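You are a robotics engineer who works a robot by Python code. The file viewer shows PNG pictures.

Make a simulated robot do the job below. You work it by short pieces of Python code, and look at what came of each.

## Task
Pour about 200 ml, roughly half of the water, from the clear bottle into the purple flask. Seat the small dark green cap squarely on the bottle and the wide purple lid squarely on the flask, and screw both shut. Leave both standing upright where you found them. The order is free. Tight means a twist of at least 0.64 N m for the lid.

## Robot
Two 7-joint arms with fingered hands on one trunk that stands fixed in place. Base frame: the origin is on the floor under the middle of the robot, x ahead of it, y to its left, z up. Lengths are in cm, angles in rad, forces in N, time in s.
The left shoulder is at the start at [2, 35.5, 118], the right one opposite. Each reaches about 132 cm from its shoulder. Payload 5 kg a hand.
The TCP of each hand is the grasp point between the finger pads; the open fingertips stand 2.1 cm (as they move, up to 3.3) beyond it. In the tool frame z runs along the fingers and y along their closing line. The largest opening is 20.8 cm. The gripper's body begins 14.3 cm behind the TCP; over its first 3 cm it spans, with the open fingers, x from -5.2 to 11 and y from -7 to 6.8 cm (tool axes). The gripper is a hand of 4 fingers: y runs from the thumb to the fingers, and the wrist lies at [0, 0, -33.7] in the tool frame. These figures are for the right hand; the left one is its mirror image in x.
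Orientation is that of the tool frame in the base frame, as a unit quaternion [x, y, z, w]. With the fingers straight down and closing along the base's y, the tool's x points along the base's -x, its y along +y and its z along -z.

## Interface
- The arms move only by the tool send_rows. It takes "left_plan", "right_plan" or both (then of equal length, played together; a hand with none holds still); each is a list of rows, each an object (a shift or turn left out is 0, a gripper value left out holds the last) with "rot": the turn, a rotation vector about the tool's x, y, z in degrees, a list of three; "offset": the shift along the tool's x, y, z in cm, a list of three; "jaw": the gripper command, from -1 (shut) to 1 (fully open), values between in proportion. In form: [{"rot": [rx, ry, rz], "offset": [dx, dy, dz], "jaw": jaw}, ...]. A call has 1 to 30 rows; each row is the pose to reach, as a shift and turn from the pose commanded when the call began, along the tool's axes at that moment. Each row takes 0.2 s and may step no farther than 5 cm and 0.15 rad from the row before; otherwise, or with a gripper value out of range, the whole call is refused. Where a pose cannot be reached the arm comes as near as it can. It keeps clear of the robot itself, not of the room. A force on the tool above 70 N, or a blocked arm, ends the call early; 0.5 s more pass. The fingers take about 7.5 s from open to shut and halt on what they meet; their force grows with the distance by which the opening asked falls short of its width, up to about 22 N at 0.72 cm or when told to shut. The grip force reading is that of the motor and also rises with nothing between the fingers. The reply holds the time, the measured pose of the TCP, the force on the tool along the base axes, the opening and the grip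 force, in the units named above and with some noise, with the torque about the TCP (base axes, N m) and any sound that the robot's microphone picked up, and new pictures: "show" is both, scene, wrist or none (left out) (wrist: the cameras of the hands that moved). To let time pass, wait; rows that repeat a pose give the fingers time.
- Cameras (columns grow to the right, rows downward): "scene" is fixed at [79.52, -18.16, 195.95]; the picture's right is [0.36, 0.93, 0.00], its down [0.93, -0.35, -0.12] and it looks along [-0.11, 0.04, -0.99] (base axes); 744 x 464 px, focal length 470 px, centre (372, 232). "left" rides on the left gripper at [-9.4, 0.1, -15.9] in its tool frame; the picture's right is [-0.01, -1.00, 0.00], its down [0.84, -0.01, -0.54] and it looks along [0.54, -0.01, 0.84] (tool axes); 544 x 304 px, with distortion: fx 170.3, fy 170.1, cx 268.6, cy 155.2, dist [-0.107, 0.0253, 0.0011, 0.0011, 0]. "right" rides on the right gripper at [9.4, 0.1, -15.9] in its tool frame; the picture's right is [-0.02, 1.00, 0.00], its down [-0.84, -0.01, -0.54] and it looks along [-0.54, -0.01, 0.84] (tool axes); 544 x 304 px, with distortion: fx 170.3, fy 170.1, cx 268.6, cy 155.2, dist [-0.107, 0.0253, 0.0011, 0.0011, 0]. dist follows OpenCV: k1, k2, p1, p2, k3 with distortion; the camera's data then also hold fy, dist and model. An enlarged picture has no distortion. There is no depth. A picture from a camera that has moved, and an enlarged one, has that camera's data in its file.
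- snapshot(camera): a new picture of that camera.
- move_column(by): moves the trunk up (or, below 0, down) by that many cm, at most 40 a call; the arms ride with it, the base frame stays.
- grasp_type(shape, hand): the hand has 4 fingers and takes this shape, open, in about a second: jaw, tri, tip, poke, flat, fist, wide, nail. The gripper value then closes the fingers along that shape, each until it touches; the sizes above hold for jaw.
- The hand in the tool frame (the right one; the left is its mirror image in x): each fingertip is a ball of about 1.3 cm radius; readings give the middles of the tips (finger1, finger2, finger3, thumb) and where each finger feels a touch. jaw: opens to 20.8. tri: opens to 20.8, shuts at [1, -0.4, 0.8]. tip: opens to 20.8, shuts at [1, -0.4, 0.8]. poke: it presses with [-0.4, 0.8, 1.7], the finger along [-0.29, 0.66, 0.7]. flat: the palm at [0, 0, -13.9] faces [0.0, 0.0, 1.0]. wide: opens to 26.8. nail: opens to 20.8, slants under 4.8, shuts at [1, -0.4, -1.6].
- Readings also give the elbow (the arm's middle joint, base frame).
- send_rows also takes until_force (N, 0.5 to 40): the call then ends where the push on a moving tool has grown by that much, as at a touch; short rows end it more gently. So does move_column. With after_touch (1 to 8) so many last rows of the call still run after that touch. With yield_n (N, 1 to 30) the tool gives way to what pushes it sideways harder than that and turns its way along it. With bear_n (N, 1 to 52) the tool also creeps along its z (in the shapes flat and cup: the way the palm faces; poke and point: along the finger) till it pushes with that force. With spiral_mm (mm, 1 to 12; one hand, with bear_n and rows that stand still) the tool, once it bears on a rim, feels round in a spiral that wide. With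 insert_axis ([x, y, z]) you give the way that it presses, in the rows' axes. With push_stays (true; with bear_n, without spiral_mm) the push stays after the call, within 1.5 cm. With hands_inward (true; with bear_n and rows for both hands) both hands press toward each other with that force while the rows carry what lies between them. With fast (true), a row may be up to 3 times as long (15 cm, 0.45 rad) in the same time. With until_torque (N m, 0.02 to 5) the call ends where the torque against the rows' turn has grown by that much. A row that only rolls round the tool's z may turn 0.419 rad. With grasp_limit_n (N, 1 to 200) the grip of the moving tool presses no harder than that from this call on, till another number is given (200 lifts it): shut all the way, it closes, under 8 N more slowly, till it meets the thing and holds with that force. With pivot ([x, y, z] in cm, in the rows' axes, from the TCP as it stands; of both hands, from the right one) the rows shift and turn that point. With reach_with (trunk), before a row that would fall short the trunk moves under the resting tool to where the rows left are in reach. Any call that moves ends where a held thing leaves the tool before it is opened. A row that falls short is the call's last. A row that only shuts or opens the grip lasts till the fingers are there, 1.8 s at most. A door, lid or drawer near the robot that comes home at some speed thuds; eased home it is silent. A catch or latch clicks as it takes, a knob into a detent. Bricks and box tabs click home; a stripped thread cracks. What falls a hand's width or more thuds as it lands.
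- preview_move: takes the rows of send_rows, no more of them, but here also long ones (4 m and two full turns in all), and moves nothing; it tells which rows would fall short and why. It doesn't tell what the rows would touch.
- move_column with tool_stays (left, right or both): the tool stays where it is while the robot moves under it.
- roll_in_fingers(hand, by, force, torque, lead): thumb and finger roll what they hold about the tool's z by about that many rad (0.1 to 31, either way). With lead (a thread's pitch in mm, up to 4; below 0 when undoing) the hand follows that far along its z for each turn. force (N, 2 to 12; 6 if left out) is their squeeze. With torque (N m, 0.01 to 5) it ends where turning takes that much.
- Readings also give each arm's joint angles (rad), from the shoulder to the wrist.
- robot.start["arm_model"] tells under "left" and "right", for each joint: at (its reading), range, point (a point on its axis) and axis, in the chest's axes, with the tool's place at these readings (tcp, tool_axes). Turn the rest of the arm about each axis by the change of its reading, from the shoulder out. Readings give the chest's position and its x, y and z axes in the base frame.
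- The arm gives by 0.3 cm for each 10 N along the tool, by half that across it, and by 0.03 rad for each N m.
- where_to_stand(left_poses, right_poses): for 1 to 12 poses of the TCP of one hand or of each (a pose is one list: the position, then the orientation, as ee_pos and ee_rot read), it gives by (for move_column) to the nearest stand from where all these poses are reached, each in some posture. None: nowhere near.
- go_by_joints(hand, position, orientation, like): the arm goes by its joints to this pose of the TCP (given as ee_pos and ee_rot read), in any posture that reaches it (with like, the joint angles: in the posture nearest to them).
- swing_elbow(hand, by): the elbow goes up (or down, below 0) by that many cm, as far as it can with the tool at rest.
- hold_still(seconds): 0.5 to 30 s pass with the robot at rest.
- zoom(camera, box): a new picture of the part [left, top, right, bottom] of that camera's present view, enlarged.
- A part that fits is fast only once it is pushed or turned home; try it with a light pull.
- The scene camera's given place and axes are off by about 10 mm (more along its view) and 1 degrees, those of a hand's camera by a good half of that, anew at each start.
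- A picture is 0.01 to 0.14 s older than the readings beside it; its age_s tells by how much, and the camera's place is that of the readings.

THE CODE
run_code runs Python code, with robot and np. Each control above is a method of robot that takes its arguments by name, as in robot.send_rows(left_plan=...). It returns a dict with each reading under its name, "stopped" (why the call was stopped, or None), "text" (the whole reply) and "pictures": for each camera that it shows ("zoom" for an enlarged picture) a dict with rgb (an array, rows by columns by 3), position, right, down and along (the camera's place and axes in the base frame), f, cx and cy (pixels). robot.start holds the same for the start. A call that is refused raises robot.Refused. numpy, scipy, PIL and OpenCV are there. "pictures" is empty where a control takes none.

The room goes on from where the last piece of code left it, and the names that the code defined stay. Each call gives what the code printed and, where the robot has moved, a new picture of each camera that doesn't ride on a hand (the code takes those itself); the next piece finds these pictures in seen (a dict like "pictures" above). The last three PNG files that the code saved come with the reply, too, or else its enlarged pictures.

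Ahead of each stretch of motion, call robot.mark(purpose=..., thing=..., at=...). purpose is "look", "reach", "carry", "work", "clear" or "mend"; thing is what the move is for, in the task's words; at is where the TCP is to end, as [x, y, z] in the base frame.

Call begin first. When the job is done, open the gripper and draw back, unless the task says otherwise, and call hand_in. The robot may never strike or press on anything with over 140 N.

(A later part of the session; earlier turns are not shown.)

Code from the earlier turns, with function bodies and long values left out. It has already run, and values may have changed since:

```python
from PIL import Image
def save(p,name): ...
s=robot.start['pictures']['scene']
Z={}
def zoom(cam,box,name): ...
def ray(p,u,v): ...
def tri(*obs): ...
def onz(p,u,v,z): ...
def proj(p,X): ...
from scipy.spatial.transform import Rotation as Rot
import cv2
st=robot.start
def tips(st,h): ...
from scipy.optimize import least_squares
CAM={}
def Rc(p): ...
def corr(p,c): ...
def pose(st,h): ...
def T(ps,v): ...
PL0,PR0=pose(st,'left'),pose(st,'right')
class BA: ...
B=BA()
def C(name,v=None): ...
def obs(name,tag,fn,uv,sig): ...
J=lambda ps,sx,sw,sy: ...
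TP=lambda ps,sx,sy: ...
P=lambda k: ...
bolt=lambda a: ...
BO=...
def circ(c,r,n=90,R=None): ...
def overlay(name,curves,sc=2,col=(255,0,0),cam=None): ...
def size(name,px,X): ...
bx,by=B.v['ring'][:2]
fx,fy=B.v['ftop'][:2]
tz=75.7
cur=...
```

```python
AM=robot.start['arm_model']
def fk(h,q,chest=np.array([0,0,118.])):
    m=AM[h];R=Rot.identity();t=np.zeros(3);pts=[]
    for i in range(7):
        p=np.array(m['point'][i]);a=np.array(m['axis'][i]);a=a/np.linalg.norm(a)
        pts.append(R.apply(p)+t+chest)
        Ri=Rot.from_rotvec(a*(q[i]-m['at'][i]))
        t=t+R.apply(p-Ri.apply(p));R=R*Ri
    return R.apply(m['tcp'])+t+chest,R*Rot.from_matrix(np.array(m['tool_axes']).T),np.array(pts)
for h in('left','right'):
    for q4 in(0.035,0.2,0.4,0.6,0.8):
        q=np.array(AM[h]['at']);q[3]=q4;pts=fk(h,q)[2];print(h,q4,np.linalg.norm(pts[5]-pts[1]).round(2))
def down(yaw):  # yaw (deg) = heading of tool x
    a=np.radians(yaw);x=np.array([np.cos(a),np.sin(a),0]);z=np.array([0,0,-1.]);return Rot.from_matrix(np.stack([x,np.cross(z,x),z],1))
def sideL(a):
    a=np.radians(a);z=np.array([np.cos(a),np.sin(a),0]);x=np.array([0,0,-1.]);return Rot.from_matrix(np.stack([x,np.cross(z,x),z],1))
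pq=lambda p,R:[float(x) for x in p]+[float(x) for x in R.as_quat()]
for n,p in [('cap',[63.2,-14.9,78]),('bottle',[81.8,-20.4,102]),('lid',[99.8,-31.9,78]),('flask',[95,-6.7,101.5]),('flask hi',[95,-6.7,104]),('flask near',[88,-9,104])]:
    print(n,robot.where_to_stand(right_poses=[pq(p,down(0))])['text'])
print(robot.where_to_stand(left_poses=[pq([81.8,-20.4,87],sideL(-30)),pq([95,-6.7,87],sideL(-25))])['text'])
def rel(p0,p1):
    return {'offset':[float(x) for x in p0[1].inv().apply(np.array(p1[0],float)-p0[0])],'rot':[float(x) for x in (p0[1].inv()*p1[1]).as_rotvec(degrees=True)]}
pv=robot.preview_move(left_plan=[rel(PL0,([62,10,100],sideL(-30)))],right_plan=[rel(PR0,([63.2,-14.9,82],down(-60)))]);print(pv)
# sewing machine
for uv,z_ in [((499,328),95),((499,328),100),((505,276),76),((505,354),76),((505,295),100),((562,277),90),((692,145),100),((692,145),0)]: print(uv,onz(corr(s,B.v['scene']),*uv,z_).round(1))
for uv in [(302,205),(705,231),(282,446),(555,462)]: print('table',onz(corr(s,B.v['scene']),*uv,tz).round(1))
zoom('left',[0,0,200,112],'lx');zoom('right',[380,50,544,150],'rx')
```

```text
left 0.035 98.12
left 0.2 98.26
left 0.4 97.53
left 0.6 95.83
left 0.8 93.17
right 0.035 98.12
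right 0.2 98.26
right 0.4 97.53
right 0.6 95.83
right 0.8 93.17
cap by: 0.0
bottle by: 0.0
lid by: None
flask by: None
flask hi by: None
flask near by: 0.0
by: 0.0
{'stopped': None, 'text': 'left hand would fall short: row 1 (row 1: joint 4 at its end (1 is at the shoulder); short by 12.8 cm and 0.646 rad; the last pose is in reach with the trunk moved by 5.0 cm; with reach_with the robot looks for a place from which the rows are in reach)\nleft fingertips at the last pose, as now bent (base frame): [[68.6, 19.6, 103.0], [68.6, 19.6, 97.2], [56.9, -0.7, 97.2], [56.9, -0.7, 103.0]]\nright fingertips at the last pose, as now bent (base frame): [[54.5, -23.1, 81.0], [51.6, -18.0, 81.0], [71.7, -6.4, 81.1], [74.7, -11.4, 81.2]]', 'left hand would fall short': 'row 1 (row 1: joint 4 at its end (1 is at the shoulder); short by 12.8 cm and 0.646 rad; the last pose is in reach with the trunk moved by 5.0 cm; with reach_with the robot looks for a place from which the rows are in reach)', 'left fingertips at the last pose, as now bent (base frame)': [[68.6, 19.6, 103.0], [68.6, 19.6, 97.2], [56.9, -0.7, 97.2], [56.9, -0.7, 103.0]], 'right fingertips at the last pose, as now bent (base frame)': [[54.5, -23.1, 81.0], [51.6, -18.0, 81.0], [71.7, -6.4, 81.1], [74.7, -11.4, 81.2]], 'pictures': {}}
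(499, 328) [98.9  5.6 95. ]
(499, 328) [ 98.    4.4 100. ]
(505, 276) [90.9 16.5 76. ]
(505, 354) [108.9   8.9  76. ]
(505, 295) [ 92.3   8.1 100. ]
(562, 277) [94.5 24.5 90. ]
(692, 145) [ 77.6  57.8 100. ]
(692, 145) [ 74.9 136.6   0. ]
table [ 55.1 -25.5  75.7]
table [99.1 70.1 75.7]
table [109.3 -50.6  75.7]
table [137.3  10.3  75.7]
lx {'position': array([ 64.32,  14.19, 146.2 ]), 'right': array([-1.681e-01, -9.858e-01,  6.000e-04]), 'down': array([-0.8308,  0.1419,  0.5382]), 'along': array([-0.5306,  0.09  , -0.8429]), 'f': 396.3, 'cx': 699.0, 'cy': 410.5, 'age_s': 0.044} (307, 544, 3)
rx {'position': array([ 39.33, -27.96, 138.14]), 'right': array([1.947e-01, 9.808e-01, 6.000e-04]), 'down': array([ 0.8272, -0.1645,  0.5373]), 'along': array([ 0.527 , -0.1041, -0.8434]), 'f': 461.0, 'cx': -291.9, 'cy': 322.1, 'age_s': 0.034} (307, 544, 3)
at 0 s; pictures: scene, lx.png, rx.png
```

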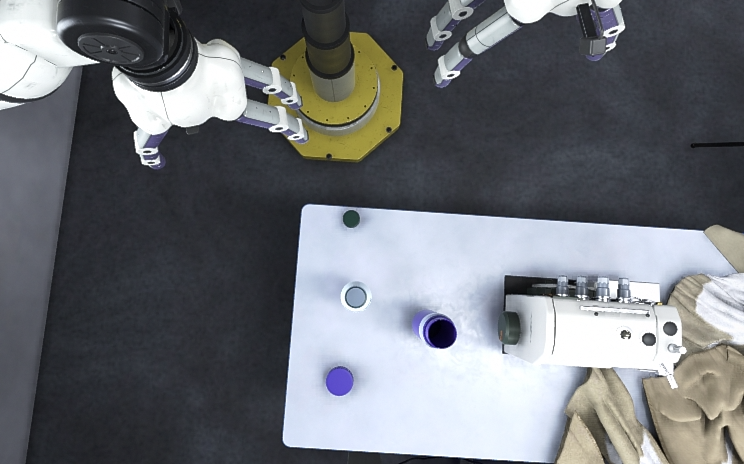

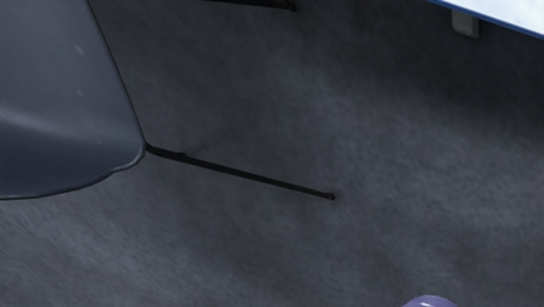

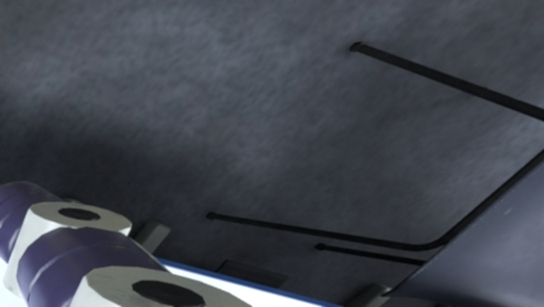

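```python
S=dict(robot.start)
def upd(r,show=True):
    S.update({k:v for k,v in r.items() if k!='pictures'})
    if show: print(r['text'])
    return r
jw=lambda w:float(np.clip(2*w/20.8-1,-1,1))
def ease(n,ramp=0.25):
    t=(np.arange(n)+.5)/n;v=np.minimum(1,np.minimum(t,1-t)/ramp);v=np.sin(v*np.pi/2);return np.cumsum(v)/v.sum()
def bez(pts,u):
    pts=[np.array(p,float) for p in pts]
    while len(pts)>1: pts=[a*(1-u)+b*u for a,b in zip(pts,pts[1:])]
    return pts[0]
def path(p0,ctrl,R1,n,rv=None,uR=1.0):
    pts=[p0[0]]+list(ctrl);uu=np.linspace(0,1,200);X=np.array([bez(pts,u) for u in uu])
    L=np.r_[0,np.cumsum(np.linalg.norm(np.diff(X,axis=0),axis=1)+1e-9)];L/=L[-1]
    rv=np.zeros(3) if rv is None else np.array(rv,float)   # extra spin about the tool's axes
    d=(R1*Rot.from_rotvec(-rv)*p0[1].inv()).as_rotvec()
    out=[]
    for e in ease(n):
        k=min(1,e/uR)
        out.append((bez(pts,np.interp(e,L,uu)),Rot.from_rotvec(d*k)*p0[1]*Rot.from_rotvec(rv*k)))
    return out
def rows(p0,poses,jaw=None):
    out=[rel(p0,p) for p in poses]
    if jaw is not None:
        for i,o in enumerate(out): o['jaw']=float(jaw[i]) if np.ndim(jaw) else float(jaw)
    ps=[p0]+list(poses)
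    print('n',len(out),'max step',round(max(np.linalg.norm(a[0]-b[0]) for a,b in zip(ps,ps[1:])),2),round(max((a[1].inv()*b[1]).magnitude() for a,b in zip(ps,ps[1:])),3))
    return out
def ok(**kw):
    t=robot.preview_move(**kw)['text'];good='fall short: row' not in t
    if not good: print(t)
    return good
TRI=np.array([1,-0.4,0.8])
Rcap=down(290);pcap=np.array([*B.v['cap'][:2],tz+1.45])-Rcap.apply(TRI)
robot.mark(purpose='reach',thing='small dark green cap',at=[float(x) for x in pcap])
upd(robot.grasp_type(shape='tri',hand='right'),False);print(S['right_fingertips'])
p0=pose(S,'right');pre=pcap+[0,0,5]
pl=rows(p0,path(p0,[pre+[0,0,22],pre],Rcap,22),jw(7.5))
if ok(right_plan=pl):
    r=upd(robot.send_rows(right_plan=pl,show='wrist'));save(r['pictures']['right'],'r.png')
```

```text
[[2.95, 11.65, 0.85], [-2.84, 11.54, 0.88], [-2.81, -11.58, 0.89], [2.91, -11.7, 0.84]]
n 22 max step 2.56 0.117
time: 5.8
left_ee_pos: [54.9, 15.88, 130.12]
left_ee_rot: [0.091, 0.996, 0.0, 0.001]
left_wrist_force: [0.0, 0.2, 0.2]
left_torque: [0.0, 0.02, 0.0]
left_opening: 20.79
left_gripper_force: 0.1
left_shape: jaw
left_fingertips: [[-2.91, 11.62, 0.76], [2.96, 11.73, 0.76], [2.86, -11.66, 0.8], [-2.9, -11.66, 0.85]]
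left_joint angles: [2.611, 0.433, -2.023, 1.627, -0.663, 1.628, -0.754]
left_elbow: [27.59, 54.0, 158.24]
right_ee_pos: [62.32, -13.99, 82.97]
right_ee_rot: [0.819, -0.573, 0.0, -0.002]
right_wrist_force: [-1.2, -0.2, 0.4]
right_torque: [0.0, -0.08, 0.02]
right_opening: 7.5
right_gripper_force: 0.1
right_shape: tri
right_fingertips: [[2.86, 5.01, 0.82], [-2.9, 5.05, 0.76], [-2.89, -5.1, 0.8], [2.91, -5.02, 0.78]]
right_joint angles: [1.719, 0.532, -1.777, 1.878, -1.491, 1.405, 0.977]
right_elbow: [47.55, -57.92, 123.84]
right joints allow a turn about the tool's z of: [2.269, -3.84]
trunk travel left (down, up): [-55.8, 6.3]
chest position: [-0.06, 0.02, 117.92]
chest axes: [[1.0, -0.0001, -0.0012], [0.0001, 1.0, 0.0], [0.0012, 0.0, 1.0]]
at 6 s; pictures: scene, r.png
```

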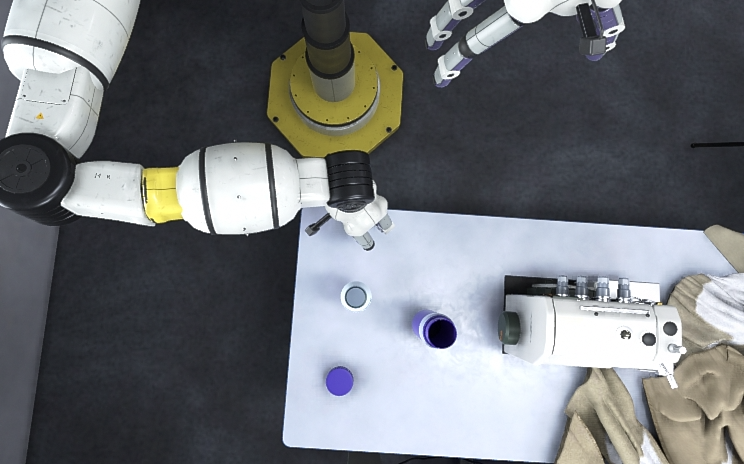

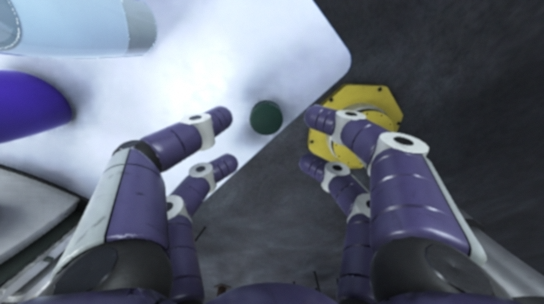

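```python
def zoom(cam,box,name,sv=True):
    z=robot.zoom(camera=cam,box=[int(b) for b in box])['pictures']['zoom']; Z[name]=z;CAM[name]=cam
    if sv: save(z,name+'.png')
    return z
zoom('right',[221,92,311,143],'c1',False);zoom('right',[305,78,415,140],'c2');zoom('right',[0,0,180,100],'c3',False)
cur=[circ(B.v['cap'],2.2),circ(B.v['cap']-[0,0,1.8],2.2)]
Image.fromarray(overlay('c1',cur)).save('a.png')
cur=[circ([bx,by,z_],r_) for z_,r_ in [(tz,3.4),(88,3.4),(92,3.4)]]+[circ([fx,fy,tz],3.75)]
Image.fromarray(overlay('c3',cur)).save('b.png')
print([(a,proj(C('c2'),bolt(a)(B.v)).round(1)) for a in (30,-30,90,-90,150,-150)])
```

```text
[(30, array([ 32.2, 308.9])), (-30, array([122.4, 117.4])), (90, array([137.7, 421. ])), (-90, array([359.5,  58.3])), (150, array([323.5, 384.6])), (-150, array([449.2, 217.4]))]
at 6 s; pictures: c2.png, a.png, b.png
```

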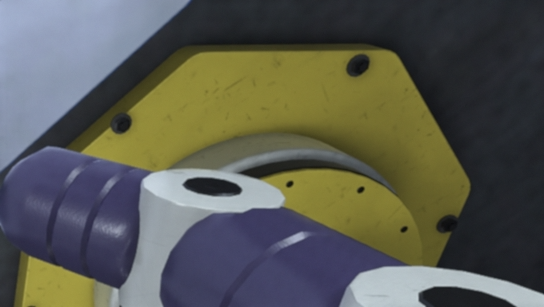

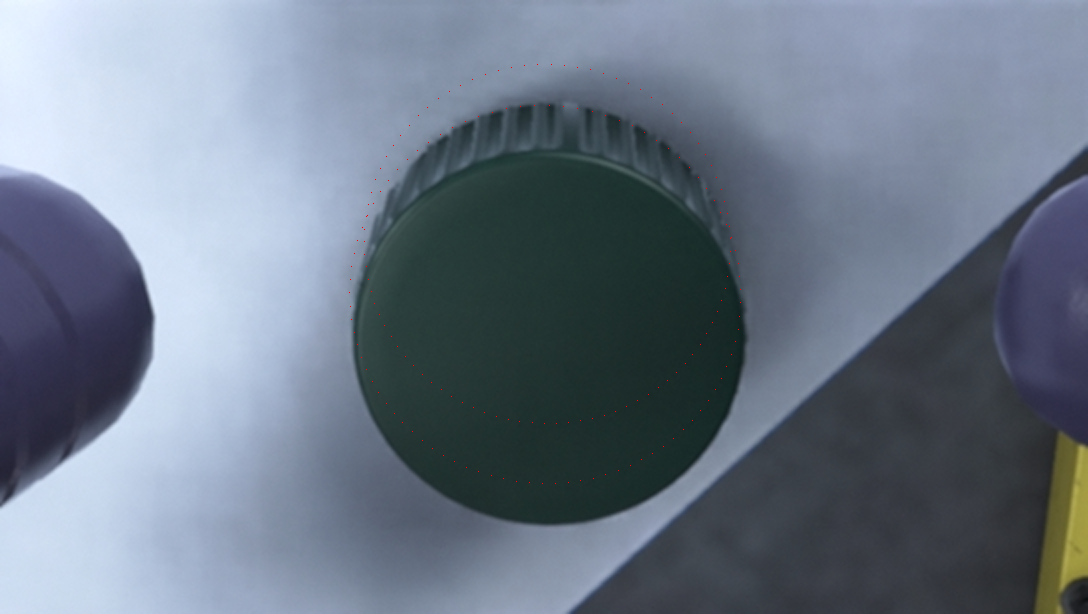

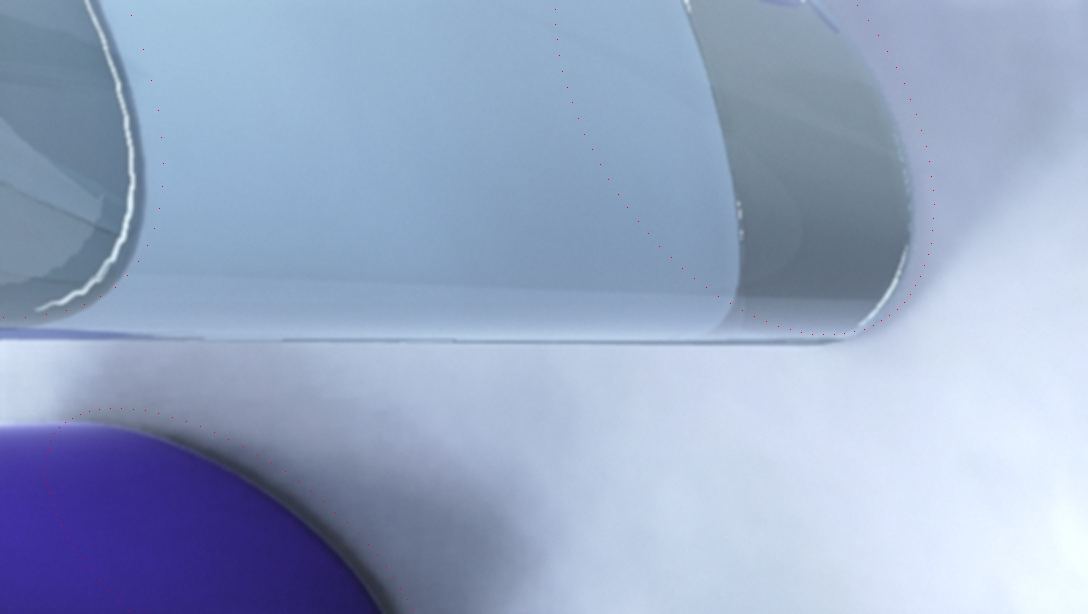

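```python
def ext(p,c,r,R=None):
    u=proj(p,circ(c,r,180,R));return np.array([u[:,0].min(),u[:,1].min(),u[:,0].max(),u[:,1].max()])
def obsx(name,tag,fn,e,sig):
    e=np.array([np.nan if x is None else x for x in e],float);m=~np.isnan(e)
    B.terms[name+':'+tag]=lambda v:((ext(C(name,v),*fn(v))-e)/sig)[m]
B.add('rad',[2.2,3.35,2.2,2.97])
CI=lambda k,i:(lambda v:(v[k][:3],v['rad'][i]))
obsx('c1','cap',CI('cap',0),np.array([353,149,746,525])/2,1.5)
obsx('s1','cap',CI('cap',0),[280,120.5,384,None],1)
obsx('s3','lid',CI('lid',1),[283,62,411,191],1)
obsx('s2','ring',CI('ring',2),[57.5,66,181,190],1)
obsx('s2','ftop',CI('ftop',3),[530,251,699,423.5],1)
for a,uv in[(-30,(122,124)),(-90,(359,65)),(-150,(448,224))]: obs('c2',f'b{a}',bolt(a),uv,2.5)
B.solve()
```

```text
scene [ 0.272  0.799 -0.132 -0.005  0.019  0.   ] +- [0.114 0.139 0.164 0.001 0.001 0.002]
left [ 0.294  0.12   0.046  0.    -0.012 -0.004] +- [0.06  0.069 0.101 0.002 0.002 0.002]
right [-0.345  0.564  0.039  0.001  0.012 -0.001] +- [0.071 0.078 0.121 0.002 0.002 0.002]
bolt [27.372  6.247  0.069] +- [0.201 1.096 0.003]
bc [0.277 0.01 ] +- [0.521 0.09 ]
j [ 2.966  1.339 11.272 -2.738] +- [0.03  0.068 0.044 0.116]
cap [ 63.076 -14.742  78.173] +- [0.047 0.053 0.21 ]
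lid [ 99.583 -31.598  78.707] +- [0.133 0.109 0.407]
ring [ 81.708 -20.28   98.784] +- [0.074 0.066 0.257]
ftop [94.753 -6.608 99.925] +- [0.101 0.097 0.283]
rad [2.172 3.295 2.202 2.978] +- [0.022 0.031 0.019 0.02 ]
{'ps': 0.7, 'pl': 0.7, 'pr': 0.9, 'pbc': 0.1, 'sb:b30': 0.3, 'sb:b-30': 0.0, 'sb:b90': 0.4, 'lb:b30': 0.2, 'lb:b-30': 0.4, 'lb:b90': 0.7, 'lb:b-90': 0.4, 'lb:b150': 0.3, 'rb:b30': 0.3, 'rb:b-30': 0.1, 'leftf0:j(-1, -1, 1)': 0.1, 'leftf1:j(-1, -1, -1)': 0.2, 'leftf0:j(1, -1, 1)': 0.3, 'leftf1:j(1, -1, -1)': 0.1, 'rightf0:j(1, 1, -1)': 0.2, 'rightf1:j(1, 1, 1)': 0.2, 'rightf0:j(-1, 1, -1)': 0.5, 'rightf1:j(-1, 1, 1)': 0.1, 'sf1:j(1, -1, 1)': 0.3, 'sf1:j(-1, -1, 1)': 0.4, 'sf2:j(-1, -1, -1)': 0.4, 'sf3:j(1, -1, -1)': 0.4, 'sf3:j(-1, -1, -1)': 0.4, 'leftf0:t(-1, 1)': 0.3, 'leftf1:t(-1, -1)': 0.1, 'leftf0:t(1, 1)': 0.5, 'leftf1:t(1, -1)': 0.1, 'sf1:t(1, 1)': 0.4, 'sf1:t(-1, 1)': 0.4, 'sf2:t(-1, -1)': 0.8, 'sf3:t(1, -1)': 0.3, 'sf3:t(-1, -1)': 0.7, 's1:cap': 0.5, 'r2:cap': 0.5, 'l1:cap': 0.3, 's3:lid': 0.7, 'r5:lid': 0.2, 's2:ring': 0.2, 'r4:ring': 0.2, 's2:ftop': 0.0, 'r4:ftop': 0.1, 'sb:b-150': 0.5, 'c1:cap': 0.2, 'c2:b-30': 0.2, 'c2:b-90': 0.2, 'c2:b-150': 0.3}
at 6 s; pictures: none, as the robot has not moved
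```

```python
def brief(h):
    print('t',S['time'],'stop:',S['stopped']);print({k[len(h)+1:]:S[k] for k in S if k.startswith(h+'_')})
    std=('time','left_','right_','trunk','chest')
    print([l for l in S['text'].split('\n') if not l.startswith(std)])
tz=76.2
pcap=np.array([*B.v['cap'][:2],78.35])
robot.mark(purpose='reach',thing='small dark green cap',at=[float(x) for x in pcap])
p0=pose(S,'right')
pl=rows(p0,path(p0,[pcap+[0,0,3.2],pcap],Rcap,10),jw(3.0))
r=upd(robot.send_rows(right_plan=pl,until_force=4,show='wrist'),False);brief('right')
zoom('right',[205,100,335,200],'c4',False)
cur=[circ(B.v['cap'],2.2),circ(B.v['cap']-[0,0,2],2.2)]
Image.fromarray(overlay('c4',cur)).save('a.png')
```

```text
n 10 max step 0.58 0.0
t 8.2 stop: None
{'ee_pos': [63.14, -14.73, 78.37], 'ee_rot': [0.818, -0.575, -0.001, 0.001], 'wrist_force': [0.7, 0.4, 3.2], 'torque': [-0.08, -0.1, 0.02], 'opening': 2.9, 'gripper_force': 0.1, 'shape': 'tri', 'fingertips': [[2.87, 2.73, 0.78], [-2.85, 2.78, 0.83], [-2.87, -2.74, 0.81], [2.93, -2.78, 0.94]], 'joint angles': [1.674, 0.532, -1.815, 1.854, -1.539, 1.361, 0.962], 'elbow': [47.31, -58.45, 121.71], 'touch': [None, [-2.15, 2.49, 2.3], None, [3.0, -3.13, 2.32]]}
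["right joints allow a turn about the tool's z of: [2.094, -3.84]"]
at 8 s; pictures: scene, a.png
```

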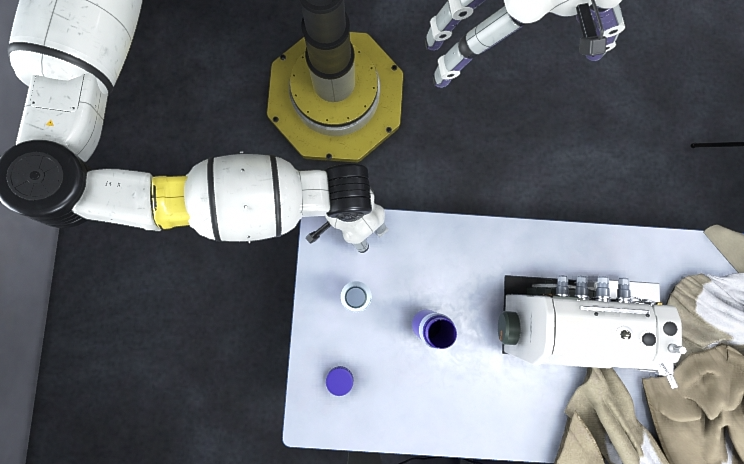

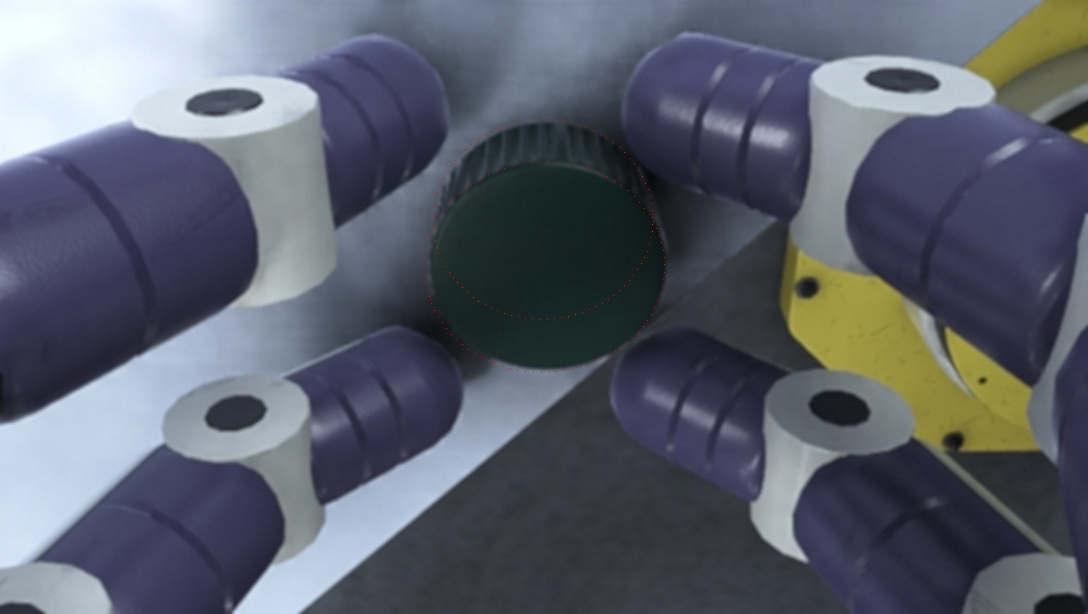

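```python
tz=76.07
r=upd(robot.send_rows(right_plan=[{'offset':[0,0.08,-0.1],'jaw':-1}]*7,show='wrist'),False);brief('right')
zoom('right',[205,100,335,200],'c4',False)
Image.fromarray(overlay('c4',cur)).save('a.png')
```

```text
t 10.1 stop: None
{'ee_pos': [62.96, -14.79, 78.37], 'ee_rot': [0.818, -0.575, -0.001, 0.0], 'wrist_force': [-0.4, -0.6, -0.2], 'torque': [0.01, -0.04, -0.02], 'opening': 0.13, 'gripper_force': 14.8, 'shape': 'tri', 'fingertips': [[2.86, 1.02, 0.7], [-2.87, 0.96, 0.52], [-2.89, -1.01, 0.69], [3.11, -0.88, 0.66]], 'joint angles': [1.674, 0.534, -1.815, 1.859, -1.539, 1.361, 0.963], 'elbow': [47.64, -58.56, 121.82], 'touch': [[2.45, 0.52, 0.61], [-2.26, 0.35, 0.71], [-2.21, -0.38, 0.68], None], 'mean force': [0.08, 0.0, 0.49]}
["right joints allow a turn about the tool's z of: [2.094, -3.84]"]
at 10 s; pictures: scene, a.png
```

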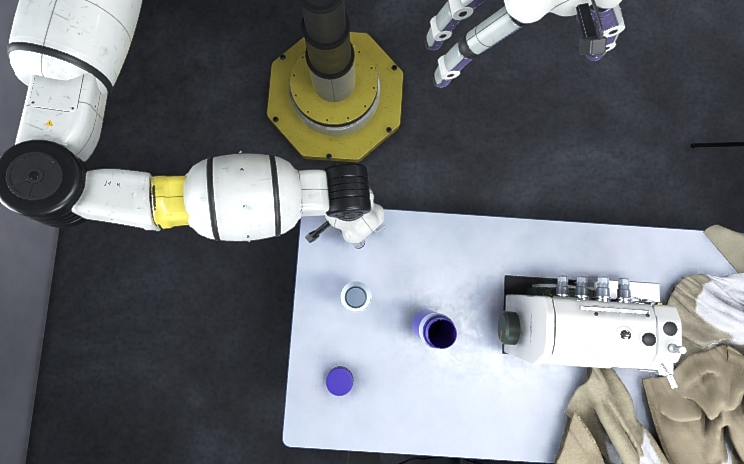

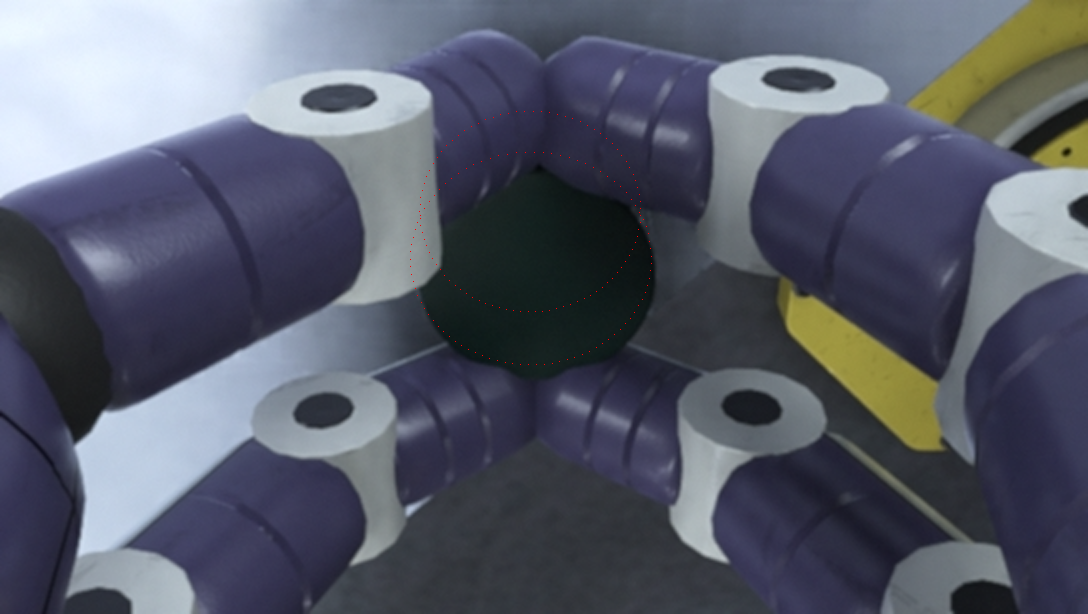

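```python
WAIT=np.array([70,-38,112.])
robot.mark(purpose='carry',thing='small dark green cap',at=[float(x) for x in WAIT])
p0=pose(S,'right')
pl=rows(p0,path(p0,[p0[0]+[0,0,2.5],p0[0]+[0.5,-0.5,4]],p0[1],5))
r=upd(robot.send_rows(right_plan=pl,show='wrist'),False);brief('right')
zoom('right',[225,120,315,180],'c5',False)
ps=pose(S,'right')
cur=[circ(T(ps,[0,0,0.25]),2.2,R=ps[1]),circ(T(ps,[0,0,2.3]),2.2,R=ps[1])]
Image.fromarray(overlay('c5',cur)).save('a.png')
```

```text
n 5 max step 0.98 0.0
t 11.6 stop: None
{'ee_pos': [63.57, -15.18, 82.33], 'ee_rot': [0.819, -0.574, 0.001, 0.002], 'wrist_force': [0.5, -0.1, 0.3], 'torque': [0.02, 0.07, -0.03], 'opening': 0.01, 'gripper_force': 15.3, 'shape': 'tri', 'fingertips': [[2.86, 1.02, 0.7], [-2.94, 1.03, 0.7], [-2.88, -1.08, 0.67], [3.11, -0.88, 0.66]], 'joint angles': [1.712, 0.543, -1.782, 1.852, -1.491, 1.41, 0.942], 'elbow': [46.85, -58.72, 123.45], 'touch': [[2.28, 0.5, 0.67], [-2.2, 0.45, 0.62], [-2.21, -0.61, 0.55], None], 'mean force': [0.08, 0.0, 0.49]}
["right joints allow a turn about the tool's z of: [2.094, -3.84]"]
at 12 s; pictures: scene, a.png
```

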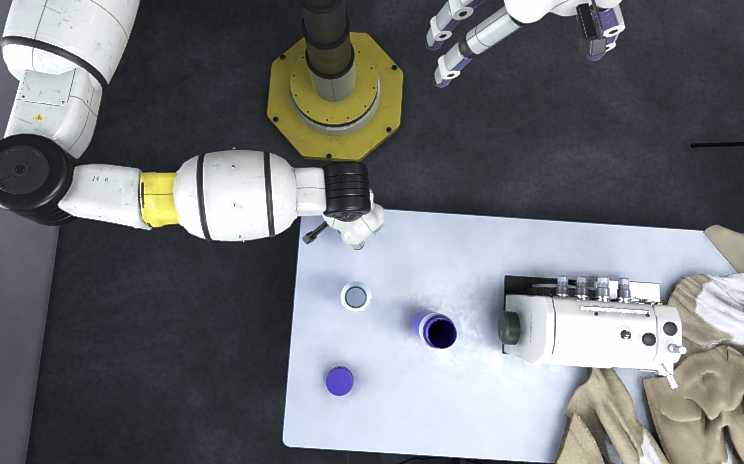

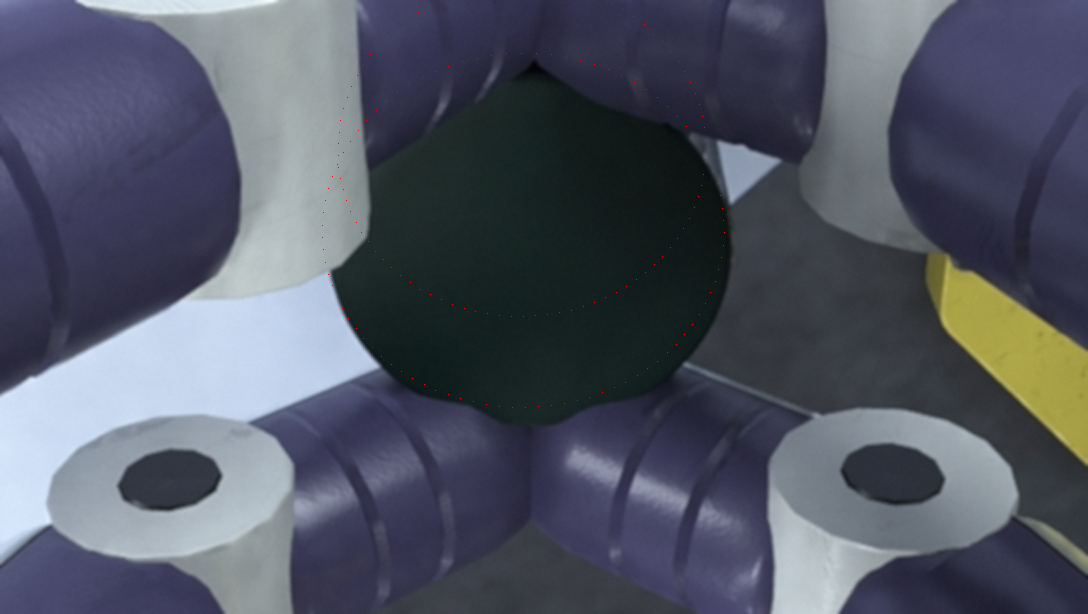

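```python
BOT=np.array([*B.v['ring'][:2]]);FL=np.array([*B.v['ftop'][:2]])
aL=-35;RL=sideL(aL);zL=RL.apply([0,0,1]);gB=np.array([*BOT,87.2])
preL=gB-9.5*zL
pl0=pose(S,'left');pr0=pose(S,'right')
N=24
PLs=path(pl0,[[60,3,106],preL-9*zL+[0,0,1],preL],RL,N,uR=0.9)
PRs=path(pr0,[pr0[0]+[1,-4,12],WAIT],down(310),14);PRs+= [PRs[-1]]*(N-14)
print([round(min(np.linalg.norm(T(a,[0,0,-i])-T(b,[0,0,-j])) for i in range(-2,36,4) for j in range(-2,36,4))) for a,b in zip(PLs,PRs)])
lp=rows(pl0,PLs,jw(12));rp=rows(pr0,PRs)
if ok(left_plan=lp,right_plan=rp):
    robot.mark(purpose='reach',thing='clear bottle',at=[float(x) for x in gB])
    r=upd(robot.send_rows(left_plan=lp,right_plan=rp,show='wrist'),False);brief('left');brief('right')
    save(r['pictures']['left'],'l.png');save(r['pictures']['right'],'r.png')
```

```text
[34, 33, 33, 33, 34, 34, 35, 35, 36, 37, 37, 38, 38, 37, 36, 35, 35, 34, 33, 33, 33, 32, 32, 32]
n 24 max step 2.92 0.091
n 24 max step 3.33 0.03
left hand would fall short: row 16, 17, 18, 19, 20, 21, 22, 23, 24 (row 16: joint 5 at its end (1 is at the shoulder); short by 2.2 cm and 0.07 rad; another posture of the arm reaches the last pose; with reach_with the robot looks for a place from which the rows are in reach)
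left fingertips at the last pose, as now bent (base frame): [[81.3, -5.9, 90.2], [81.3, -5.9, 84.4], [67.9, -25.0, 84.4], [67.9, -25.0, 90.2]]
right fingertips at the last pose, as now bent (base frame): [[71.1, -41.1, 111.3], [67.4, -36.6, 111.3], [69.0, -35.2, 111.3], [72.7, -39.9, 111.3]]
at 12 s; pictures: scene
```

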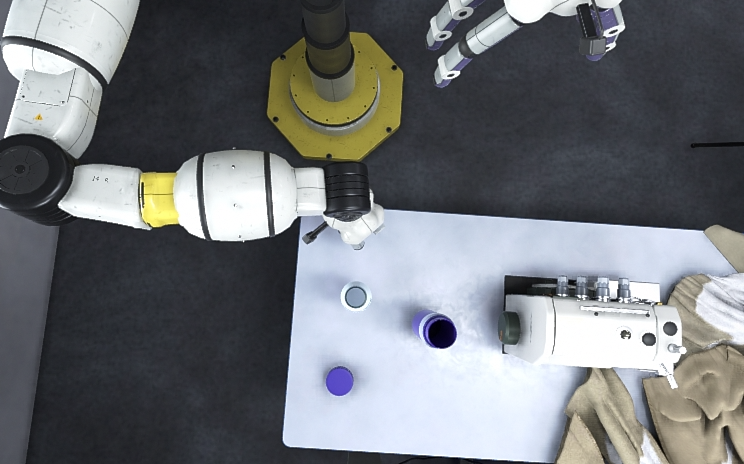

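```python
def jac(h,q):
    m=AM[h];R=Rot.identity();p,Rt,pts=fk(h,q);Jm=np.zeros((6,7))
    for i in range(7):
        a=np.array(m['axis'][i]);a=a/np.linalg.norm(a);w=R.apply(a)
        Jm[:3,i]=np.cross(w,p-pts[i])/100;Jm[3:,i]=w;R=R*Rot.from_rotvec(a*(q[i]-m['at'][i]))
    return p,Rt,Jm
def ik(h,ps,q,it=30):
    q=np.array(q,float)
    for _ in range(it):
        p,R,Jm=jac(h,q);e=np.r_[(ps[0]-p)/100,(ps[1]*R.inv()).as_rotvec()]
        if np.linalg.norm(e)<1e-4:break
        dq=Jm.T@np.linalg.solve(Jm@Jm.T+1e-4*np.eye(6),e);q+=dq*min(1,.3/np.abs(dq).max())
    return q
def track(h,poses,q,every=3):
    for i,ps in enumerate(poses):
        q=ik(h,ps,q)
        if every and (i%every==0 or i==len(poses)-1):print(i,q.round(2),fk(h,q)[2][3].round(0))
    return q
def selfmotion(h,ps,q,sg,n=10):
    last=None;out=[]
    for k in range(n):
        nv=np.linalg.svd(jac(h,q)[2])[2][-1]
        nv=nv*sg*np.sign(nv[2]) if last is None else nv*np.sign(nv@last);last=nv
        q=ik(h,ps,q+0.3*nv);out.append(q);print(q.round(2),fk(h,q)[2][3].round(0))
    return out
np.set_printoptions(suppress=True,linewidth=150)
q=track('left',PLs+[(gB,RL)],S['left_joint angles'])
print();o1=selfmotion('left',(gB,RL),q,1);print();o2=selfmotion('left',(gB,RL),q,-1,5)
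```

```text
0 [ 2.61  0.44 -2.02  1.64 -0.67  1.61 -0.75] [ 28.  54. 158.]
3 [ 2.62  0.48 -2.03  1.81 -0.78  1.39 -0.69] [ 27.  56. 158.]
6 [ 2.64  0.51 -2.08  2.07 -1.05  1.03 -0.51] [ 26.  57. 158.]
9 [ 2.67  0.41 -2.24  2.29 -1.61  0.66 -0.04] [ 26.  53. 160.]
12 [ 2.41  0.34 -2.24  2.41 -2.47  0.86  0.6 ] [ 36.  50. 153.]
15 [ 2.08  0.25 -2.3   2.37 -3.03  1.22  0.76] [ 47.  45. 140.]
18 [ 1.82  0.12 -2.41  2.16 -3.45  1.43  0.81] [ 52.  39. 128.]
21 [ 1.72  0.05 -2.42  1.96 -3.54  1.41  0.85] [ 53.  36. 123.]
24 [ 1.69 -0.03 -2.38  1.69 -3.5   1.22  0.9 ] [ 53.  31. 122.]

[ 1.58  0.08 -2.23  1.69 -3.58  1.15  0.73] [ 53.  36. 116.]
[ 1.44  0.16 -2.06  1.69 -3.64  1.07  0.56] [ 52.  40. 110.]
[ 1.3   0.22 -1.89  1.69 -3.69  0.99  0.4 ] [ 50.  43. 104.]
[ 1.16  0.25 -1.71  1.69 -3.72  0.91  0.23] [48. 45. 97.]
[ 1.01  0.26 -1.54  1.69 -3.74  0.82  0.06] [45. 45. 91.]
[ 0.86  0.24 -1.36  1.69 -3.73  0.74 -0.11] [41. 44. 86.]
[ 0.73  0.21 -1.2   1.69 -3.71  0.66 -0.31] [37. 43. 81.]
[ 0.61  0.15 -1.06  1.69 -3.65  0.59 -0.51] [33. 40. 77.]
[ 0.51  0.08 -0.93  1.69 -3.57  0.53 -0.73] [29. 37. 75.]
[ 0.43  0.01 -0.82  1.69 -3.47  0.48 -0.96] [25. 34. 73.]

[ 1.8  -0.16 -2.53  1.69 -3.41  1.27  1.07] [ 51.  25. 126.]
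[ 1.88 -0.3  -2.67  1.69 -3.32  1.31  1.25] [ 49.  19. 130.]
[ 1.95 -0.45 -2.8   1.69 -3.22  1.33  1.43] [ 45.  12. 132.]
[ 2.   -0.61 -2.94  1.69 -3.12  1.34  1.62] [ 41.   6. 132.]
[ 2.03 -0.77 -3.08  1.69 -3.02  1.32  1.8 ] [ 36.  -0. 131.]
at 12 s; pictures: none, as the robot has not moved
```

```python
q0=np.array(S['left_joint angles'])
preL=gB-10.5*zL+[0,0,0.5]
q1=ik('left',(preL,RL),[1.55,0.25,-2.15,1.96,-0.55,-1.25,-2.55]);print(q1.round(2),fk('left',q1)[2][3])
def jpath(qm,N):
    out=[]
    e0=fk('left',q0);dp=pl0[0]-e0[0]
    for e in ease(N,0.2):
        f=fk('left',bez([q0,qm,q1],e));out.append((f[0]+dp*(1-e),f[1]))
    return out
for nm,qm in [('lin',(q0+q1)/2),('bent',(q0+q1)/2+np.array([-0.1,0,0,0.7,0,0,0]))]:
    PLs=jpath(qm,26);print(nm)
    for p in PLs[::2]:print(p[0].round(0),p[1].apply([0,0,1]).round(2),p[1].apply([0,1,0]).round(2))
    print(ok(left_plan=rows(pl0,PLs,jw(12))))
```

```text
[ 1.51  0.24 -2.17  1.95 -0.51 -1.27 -2.57] [ 52.05917534  44.42296329 112.91096314]
lin
[ 55.  15. 130.] [ 0.   -0.02 -1.  ] [ 0.19  0.98 -0.01]
[ 58.  11. 126.] [ 0.01 -0.12 -0.99] [ 0.29  0.95 -0.11]
[ 61.   4. 120.] [ 0.02 -0.29 -0.96] [ 0.43  0.87 -0.25]
[ 64.  -3. 115.] [ 0.03 -0.46 -0.89] [ 0.55  0.75 -0.37]
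[ 66. -10. 111.] [ 0.06 -0.61 -0.79] [ 0.65  0.63 -0.44]
[ 68. -15. 107.] [ 0.11 -0.74 -0.67] [ 0.72  0.52 -0.46]
[ 70. -19. 104.] [ 0.18 -0.83 -0.53] [ 0.78  0.45 -0.43]
[ 71. -22. 101.] [ 0.27 -0.88 -0.4 ] [ 0.82  0.42 -0.38]
[ 72. -23.  99.] [ 0.38 -0.88 -0.27] [ 0.84  0.45 -0.31]
[ 74. -22.  96.] [ 0.5  -0.85 -0.16] [ 0.82  0.53 -0.22]
[ 74. -20.  93.] [ 0.63 -0.77 -0.08] [ 0.76  0.64 -0.14]
[ 74. -17.  90.] [ 0.75 -0.66 -0.02] [ 0.66  0.75 -0.06]
[ 73. -15.  88.] [ 0.81 -0.58 -0.  ] [ 0.58  0.81 -0.01]
n 26 max step 4.95 0.118
left hand would fall short: row 7, 8, 9, 10, 11, 12, 13, 14, 15, 16, 17, 18, 19, 20, 21, 22, 23, 24, 25, 26 (row 7: the arm would meet the other arm; short by 1.6 cm and 0.035 rad; another posture of the arm reaches the last pose; with reach_with the robot looks for a place from which the rows are in reach)
left fingertips at the last pose, as now bent (base frame): [[80.5, -5.3, 90.7], [80.5, -5.3, 84.9], [67.1, -24.5, 84.9], [67.1, -24.5, 90.7]]
False
bent
[ 55.  15. 129.] [-0.   -0.01 -1.  ] [ 0.2   0.98 -0.01]
[ 55.  11. 122.] [-0.04 -0.07 -1.  ] [ 0.33  0.94 -0.08]
[ 52.   5. 113.] [-0.1  -0.19 -0.98] [ 0.51  0.84 -0.22]
[ 49.  -2. 104.] [-0.17 -0.34 -0.93] [ 0.63  0.68 -0.37]
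[45. -8. 99.] [-0.22 -0.49 -0.84] [ 0.7   0.52 -0.49]
[ 42. -13.  96.] [-0.23 -0.64 -0.73] [ 0.74  0.37 -0.56]
[ 42. -18.  94.] [-0.19 -0.78 -0.6 ] [ 0.78  0.25 -0.57]
[ 43. -22.  93.] [-0.08 -0.88 -0.46] [ 0.82  0.21 -0.54]
[ 48. -24.  93.] [ 0.08 -0.94 -0.34] [ 0.85  0.24 -0.46]
[ 54. -25.  92.] [ 0.28 -0.93 -0.23] [ 0.86  0.35 -0.36]
[ 61. -23.  91.] [ 0.51 -0.85 -0.13] [ 0.82  0.52 -0.24]
[ 68. -18.  89.] [ 0.7  -0.71 -0.05] [ 0.7  0.7 -0.1]
[ 73. -15.  88.] [ 0.81 -0.59 -0.01] [ 0.59  0.81 -0.01]
n 26 max step 6.11 0.146
True
at 12 s; pictures: scene
```

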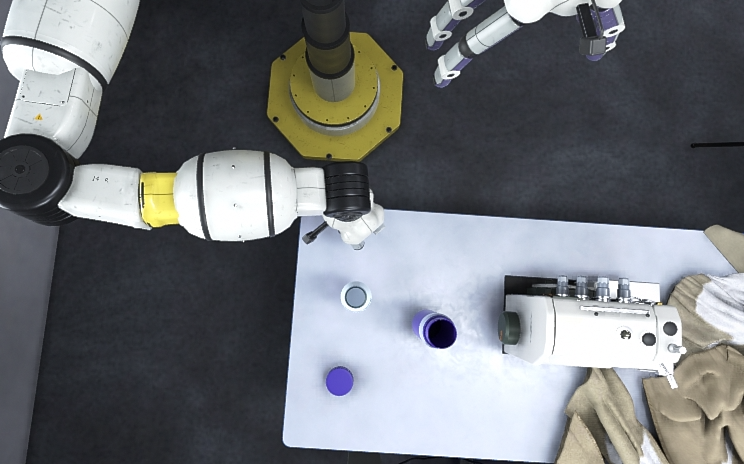

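```python
des=lambda u:bez([pl0[0],[58,2,108],preL-9*zL+[0,0,2],preL],u)
dR=(RL*pl0[1].inv()).as_rotvec()
us=np.linspace(0.08,0.95,9)
lin=np.r_[q0+(q1-q0)/3,q0+2*(q1-q0)/3]
def cost(x):
    out=[]
    for u in us:
        p,R,_=fk('left',bez([q0,x[:7],x[7:],q1],u))
        out+=[(p-des(u))/3,(R*(Rot.from_rotvec(dR*min(1,u*1.15))*pl0[1]).inv()).as_rotvec()/0.15]
    return np.r_[np.concatenate(out),(x-lin)/0.35]
x=least_squares(cost,lin,max_nfev=12).x
N=26;dp=pl0[0]-fk('left',q0)[0];PLs=[]
for e in ease(N,0.2):
    qq=bez([q0,x[:7],x[7:],q1],e);f=fk('left',qq);PLs.append((f[0]+dp*(1-e),f[1]))
    print(f[0].round(0),f[1].apply([0,0,1]).round(2),qq.round(2))
PLs[-1]=(preL,RL)
PRs=path(pr0,[pr0[0]+[1,-5,10],WAIT],down(310),13);PRs+= [PRs[-1]]*(N-13)
print([round(min(np.linalg.norm(T(a,[0,0,-i])-T(b,[0,0,-j])) for i in range(-2,36,4) for j in range(-2,36,4))) for a,b in zip(PLs,PRs)])
lp=rows(pl0,PLs,jw(12));rp=rows(pr0,PRs)
rollL=lambda d,R=RL:R*Rot.from_rotvec([0,0,-np.radians(d)])
ex=[rel(pl0,p) for p in [(gB,RL),(gB+[0,0,10],rollL(45)),(np.array([86,-19,104]),rollL(92))]]
print(rollL(90).apply([-1,0,0]),ok(left_plan=lp+ex,right_plan=rp+[rp[-1]]*3))
```

```text
[ 55.  15. 130.] [ 0.01 -0.   -1.  ] [ 2.62  0.43 -2.04  1.64 -0.66  1.6  -0.76]
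[ 55.  14. 129.] [ 0.04 -0.01 -1.  ] [ 2.66  0.41 -2.08  1.68 -0.65  1.53 -0.77]
[ 55.  13. 127.] [ 0.09 -0.02 -1.  ] [ 2.7   0.38 -2.14  1.73 -0.63  1.42 -0.8 ]
[ 56.  11. 124.] [ 0.13 -0.05 -0.99] [ 2.75  0.35 -2.22  1.8  -0.61  1.28 -0.84]
[ 56.  10. 121.] [ 0.17 -0.1  -0.98] [ 2.79  0.32 -2.29  1.86 -0.58  1.12 -0.89]
[ 57.   8. 118.] [ 0.21 -0.16 -0.96] [ 2.81  0.29 -2.36  1.93 -0.55  0.95 -0.95]
[ 58.   6. 115.] [ 0.24 -0.23 -0.94] [ 2.82  0.27 -2.42  1.99 -0.52  0.78 -1.01]
[ 59.   5. 112.] [ 0.28 -0.3  -0.91] [ 2.81  0.25 -2.47  2.04 -0.49  0.62 -1.09]
[ 60.   3. 110.] [ 0.31 -0.37 -0.88] [ 2.79  0.23 -2.51  2.08 -0.46  0.45 -1.16]
[ 61.   2. 108.] [ 0.34 -0.44 -0.83] [ 2.76  0.22 -2.54  2.12 -0.43  0.29 -1.24]
[ 63.   1. 105.] [ 0.38 -0.5  -0.78] [ 2.71  0.2  -2.57  2.15 -0.4   0.13 -1.33]
[ 64.  -1. 104.] [ 0.41 -0.55 -0.73] [ 2.66  0.2  -2.58  2.18 -0.38 -0.03 -1.42]
[ 65.  -2. 102.] [ 0.45 -0.59 -0.67] [ 2.59  0.19 -2.59  2.2  -0.35 -0.18 -1.51]
[ 66.  -3. 100.] [ 0.48 -0.63 -0.61] [ 2.52  0.19 -2.59  2.21 -0.34 -0.33 -1.6 ]
[67. -5. 98.] [ 0.52 -0.66 -0.54] [ 2.44  0.18 -2.59  2.22 -0.32 -0.46 -1.7 ]
[67. -6. 97.] [ 0.55 -0.68 -0.48] [ 2.35  0.18 -2.57  2.22 -0.31 -0.6  -1.8 ]
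[68. -7. 95.] [ 0.59 -0.69 -0.42] [ 2.26  0.19 -2.55  2.21 -0.31 -0.72 -1.9 ]
[68. -8. 94.] [ 0.62 -0.7  -0.36] [ 2.16  0.19 -2.52  2.2  -0.31 -0.83 -2.  ]
[ 69. -10.  92.] [ 0.65 -0.7  -0.3 ] [ 2.06  0.19 -2.48  2.17 -0.32 -0.93 -2.09]
[ 69. -11.  91.] [ 0.68 -0.69 -0.24] [ 1.96  0.2  -2.43  2.15 -0.34 -1.03 -2.19]
[ 70. -12.  90.] [ 0.72 -0.67 -0.18] [ 1.85  0.21 -2.38  2.11 -0.37 -1.11 -2.29]
[ 70. -13.  89.] [ 0.75 -0.65 -0.12] [ 1.74  0.22 -2.32  2.07 -0.4  -1.17 -2.38]
[ 71. -14.  88.] [ 0.78 -0.63 -0.07] [ 1.65  0.22 -2.27  2.03 -0.44 -1.22 -2.46]
[ 72. -14.  88.] [ 0.8  -0.6  -0.03] [ 1.58  0.23 -2.22  1.99 -0.47 -1.25 -2.52]
[ 73. -14.  88.] [ 0.81 -0.58 -0.01] [ 1.53  0.23 -2.19  1.96 -0.5  -1.26 -2.56]
[ 73. -14.  88.] [ 0.82 -0.57 -0.  ] [ 1.51  0.24 -2.17  1.95 -0.51 -1.27 -2.57]
[34, 33, 33, 33, 33, 34, 34, 34, 35, 35, 36, 37, 36, 35, 35, 34, 34, 33, 33, 32, 32, 32, 32, 32, 32, 32]
n 26 max step 3.55 0.092
n 26 max step 3.57 0.033
left hand would fall short: row 27, 28, 29 (row 27: the arm would meet the robot's body; short by 4.7 cm and 0.0 rad; another posture of the arm reaches the last pose; with reach_with the robot looks for a place from which the rows are in reach)
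left fingertips at the last pose, as now bent (base frame): [[88.1, -17.6, 92.3], [84.8, -22.3, 92.5], [85.3, -21.7, 115.9], [88.6, -16.9, 115.7]]
right fingertips at the last pose, as now bent (base frame): [[71.1, -41.1, 111.3], [67.4, -36.6, 111.3], [69.0, -35.2, 111.3], [72.7, -39.9, 111.3]]
[0.57357644 0.81915204 0.        ] False
at 12 s; pictures: scene
```

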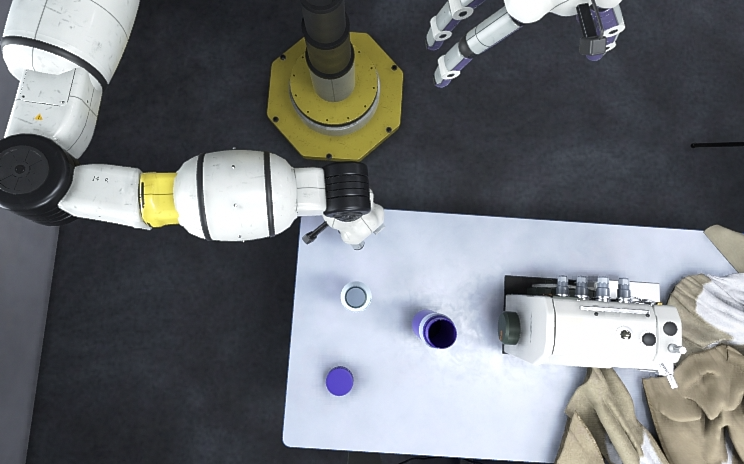

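```python
cands={}
for aL in(-44,-52):
    RL=sideL(aL);zL=RL.apply([0,0,1]);preL=gB-10.5*zL+[0,0,0.5]
    q1=ik('left',(preL,RL),[1.45,0.35,-2.05,1.96,-0.55,-1.25,-2.5]);dR=(RL*pl0[1].inv()).as_rotvec()
    des=lambda u:bez([pl0[0],[59,4,108],preL-9*zL+[0,0,2],preL],u)
    lin=np.r_[q0+(q1-q0)/3,q0+2*(q1-q0)/3]
    x=least_squares(cost,lin,max_nfev=8).x;PLs=[]
    for e in ease(N,0.2):
        f=fk('left',bez([q0,x[:7],x[7:],q1],e));PLs.append((f[0]+dp*(1-e),f[1]))
    PLs[-1]=(preL,RL);cands[aL]=PLs
    lp=rows(pl0,PLs,jw(12))
    ex=[rel(pl0,p) for p in [(gB+0.5*zL,RL),(gB+[0,0,10],rollL(45,RL)),(np.array([84,-18,104]),rollL(95,RL))]]
    print(aL,q1.round(2),ok(left_plan=lp+ex,right_plan=rp+[rp[-1]]*3))
```

```text
n 26 max step 3.45 0.094
-44 [ 1.51  0.36 -2.16  1.93 -0.68 -1.02 -2.49] True
n 26 max step 3.42 0.095
-52 [ 1.52  0.42 -2.16  1.87 -0.89 -0.82 -2.32] True
at 12 s; pictures: scene
```

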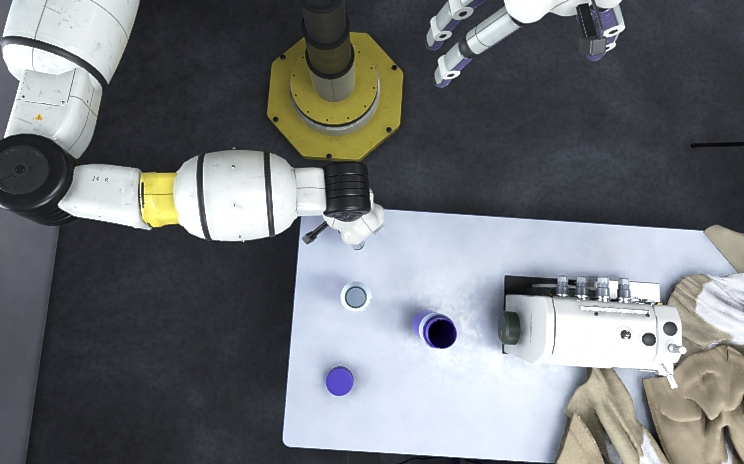

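```python
aL=-44;RL=sideL(aL);zL=RL.apply([0,0,1]);lp=rows(pl0,cands[aL],jw(12))
robot.mark(purpose='reach',thing='clear bottle',at=[float(x) for x in gB])
r=upd(robot.send_rows(left_plan=lp,right_plan=rp,show='wrist'),False);brief('left');brief('right')
save(r['pictures']['left'],'l.png');save(r['pictures']['right'],'r.png')
```

```text
n 26 max step 3.45 0.094
t 18.0 stop: None
{'ee_pos': [74.11, -13.15, 87.79], 'ee_rot': [0.267, 0.656, -0.265, 0.655], 'wrist_force': [-0.5, 0.4, -0.4], 'torque': [0.02, -0.04, 0.03], 'opening': 11.99, 'gripper_force': 0.0, 'shape': 'jaw', 'fingertips': [[-2.83, 7.16, 0.91], [2.85, 7.28, 0.89], [2.89, -7.32, 0.9], [-2.9, -7.14, 0.88]], 'joint angles': [0.262, 0.129, -0.667, 1.929, -2.843, 0.473, -1.578], 'elbow': [18.14, 39.74, 69.65], 'mean force': [-0.26, 0.13, 0.03]}
["left joints allow a turn about the tool's z of: [1.396, -1.571]", "right joints allow a turn about the tool's z of: [2.967, -3.142]"]
t 18.0 stop: None
{'ee_pos': [70.08, -38.23, 111.78], 'ee_rot': [0.906, -0.424, -0.002, 0.001], 'wrist_force': [-0.2, 0.4, -0.6], 'torque': [0.0, -0.01, 0.04], 'opening': 0.0, 'gripper_force': 15.7, 'shape': 'tri', 'fingertips': [[2.9, 1.06, 0.7], [-2.94, 1.03, 0.7], [-2.97, -1.07, 0.8], [3.12, -0.86, 0.83]], 'joint angles': [1.997, 0.799, -1.628, 1.602, -1.262, 1.81, 0.136], 'elbow': [36.72, -69.87, 133.44], 'touch': [None, [-2.39, 0.4, 0.68], None, None], 'mean force': [0.08, 0.0, 0.49]}
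["left joints allow a turn about the tool's z of: [1.396, -1.571]", "right joints allow a turn about the tool's z of: [2.967, -3.142]"]
at 18 s; pictures: scene, l.png, r.png
```

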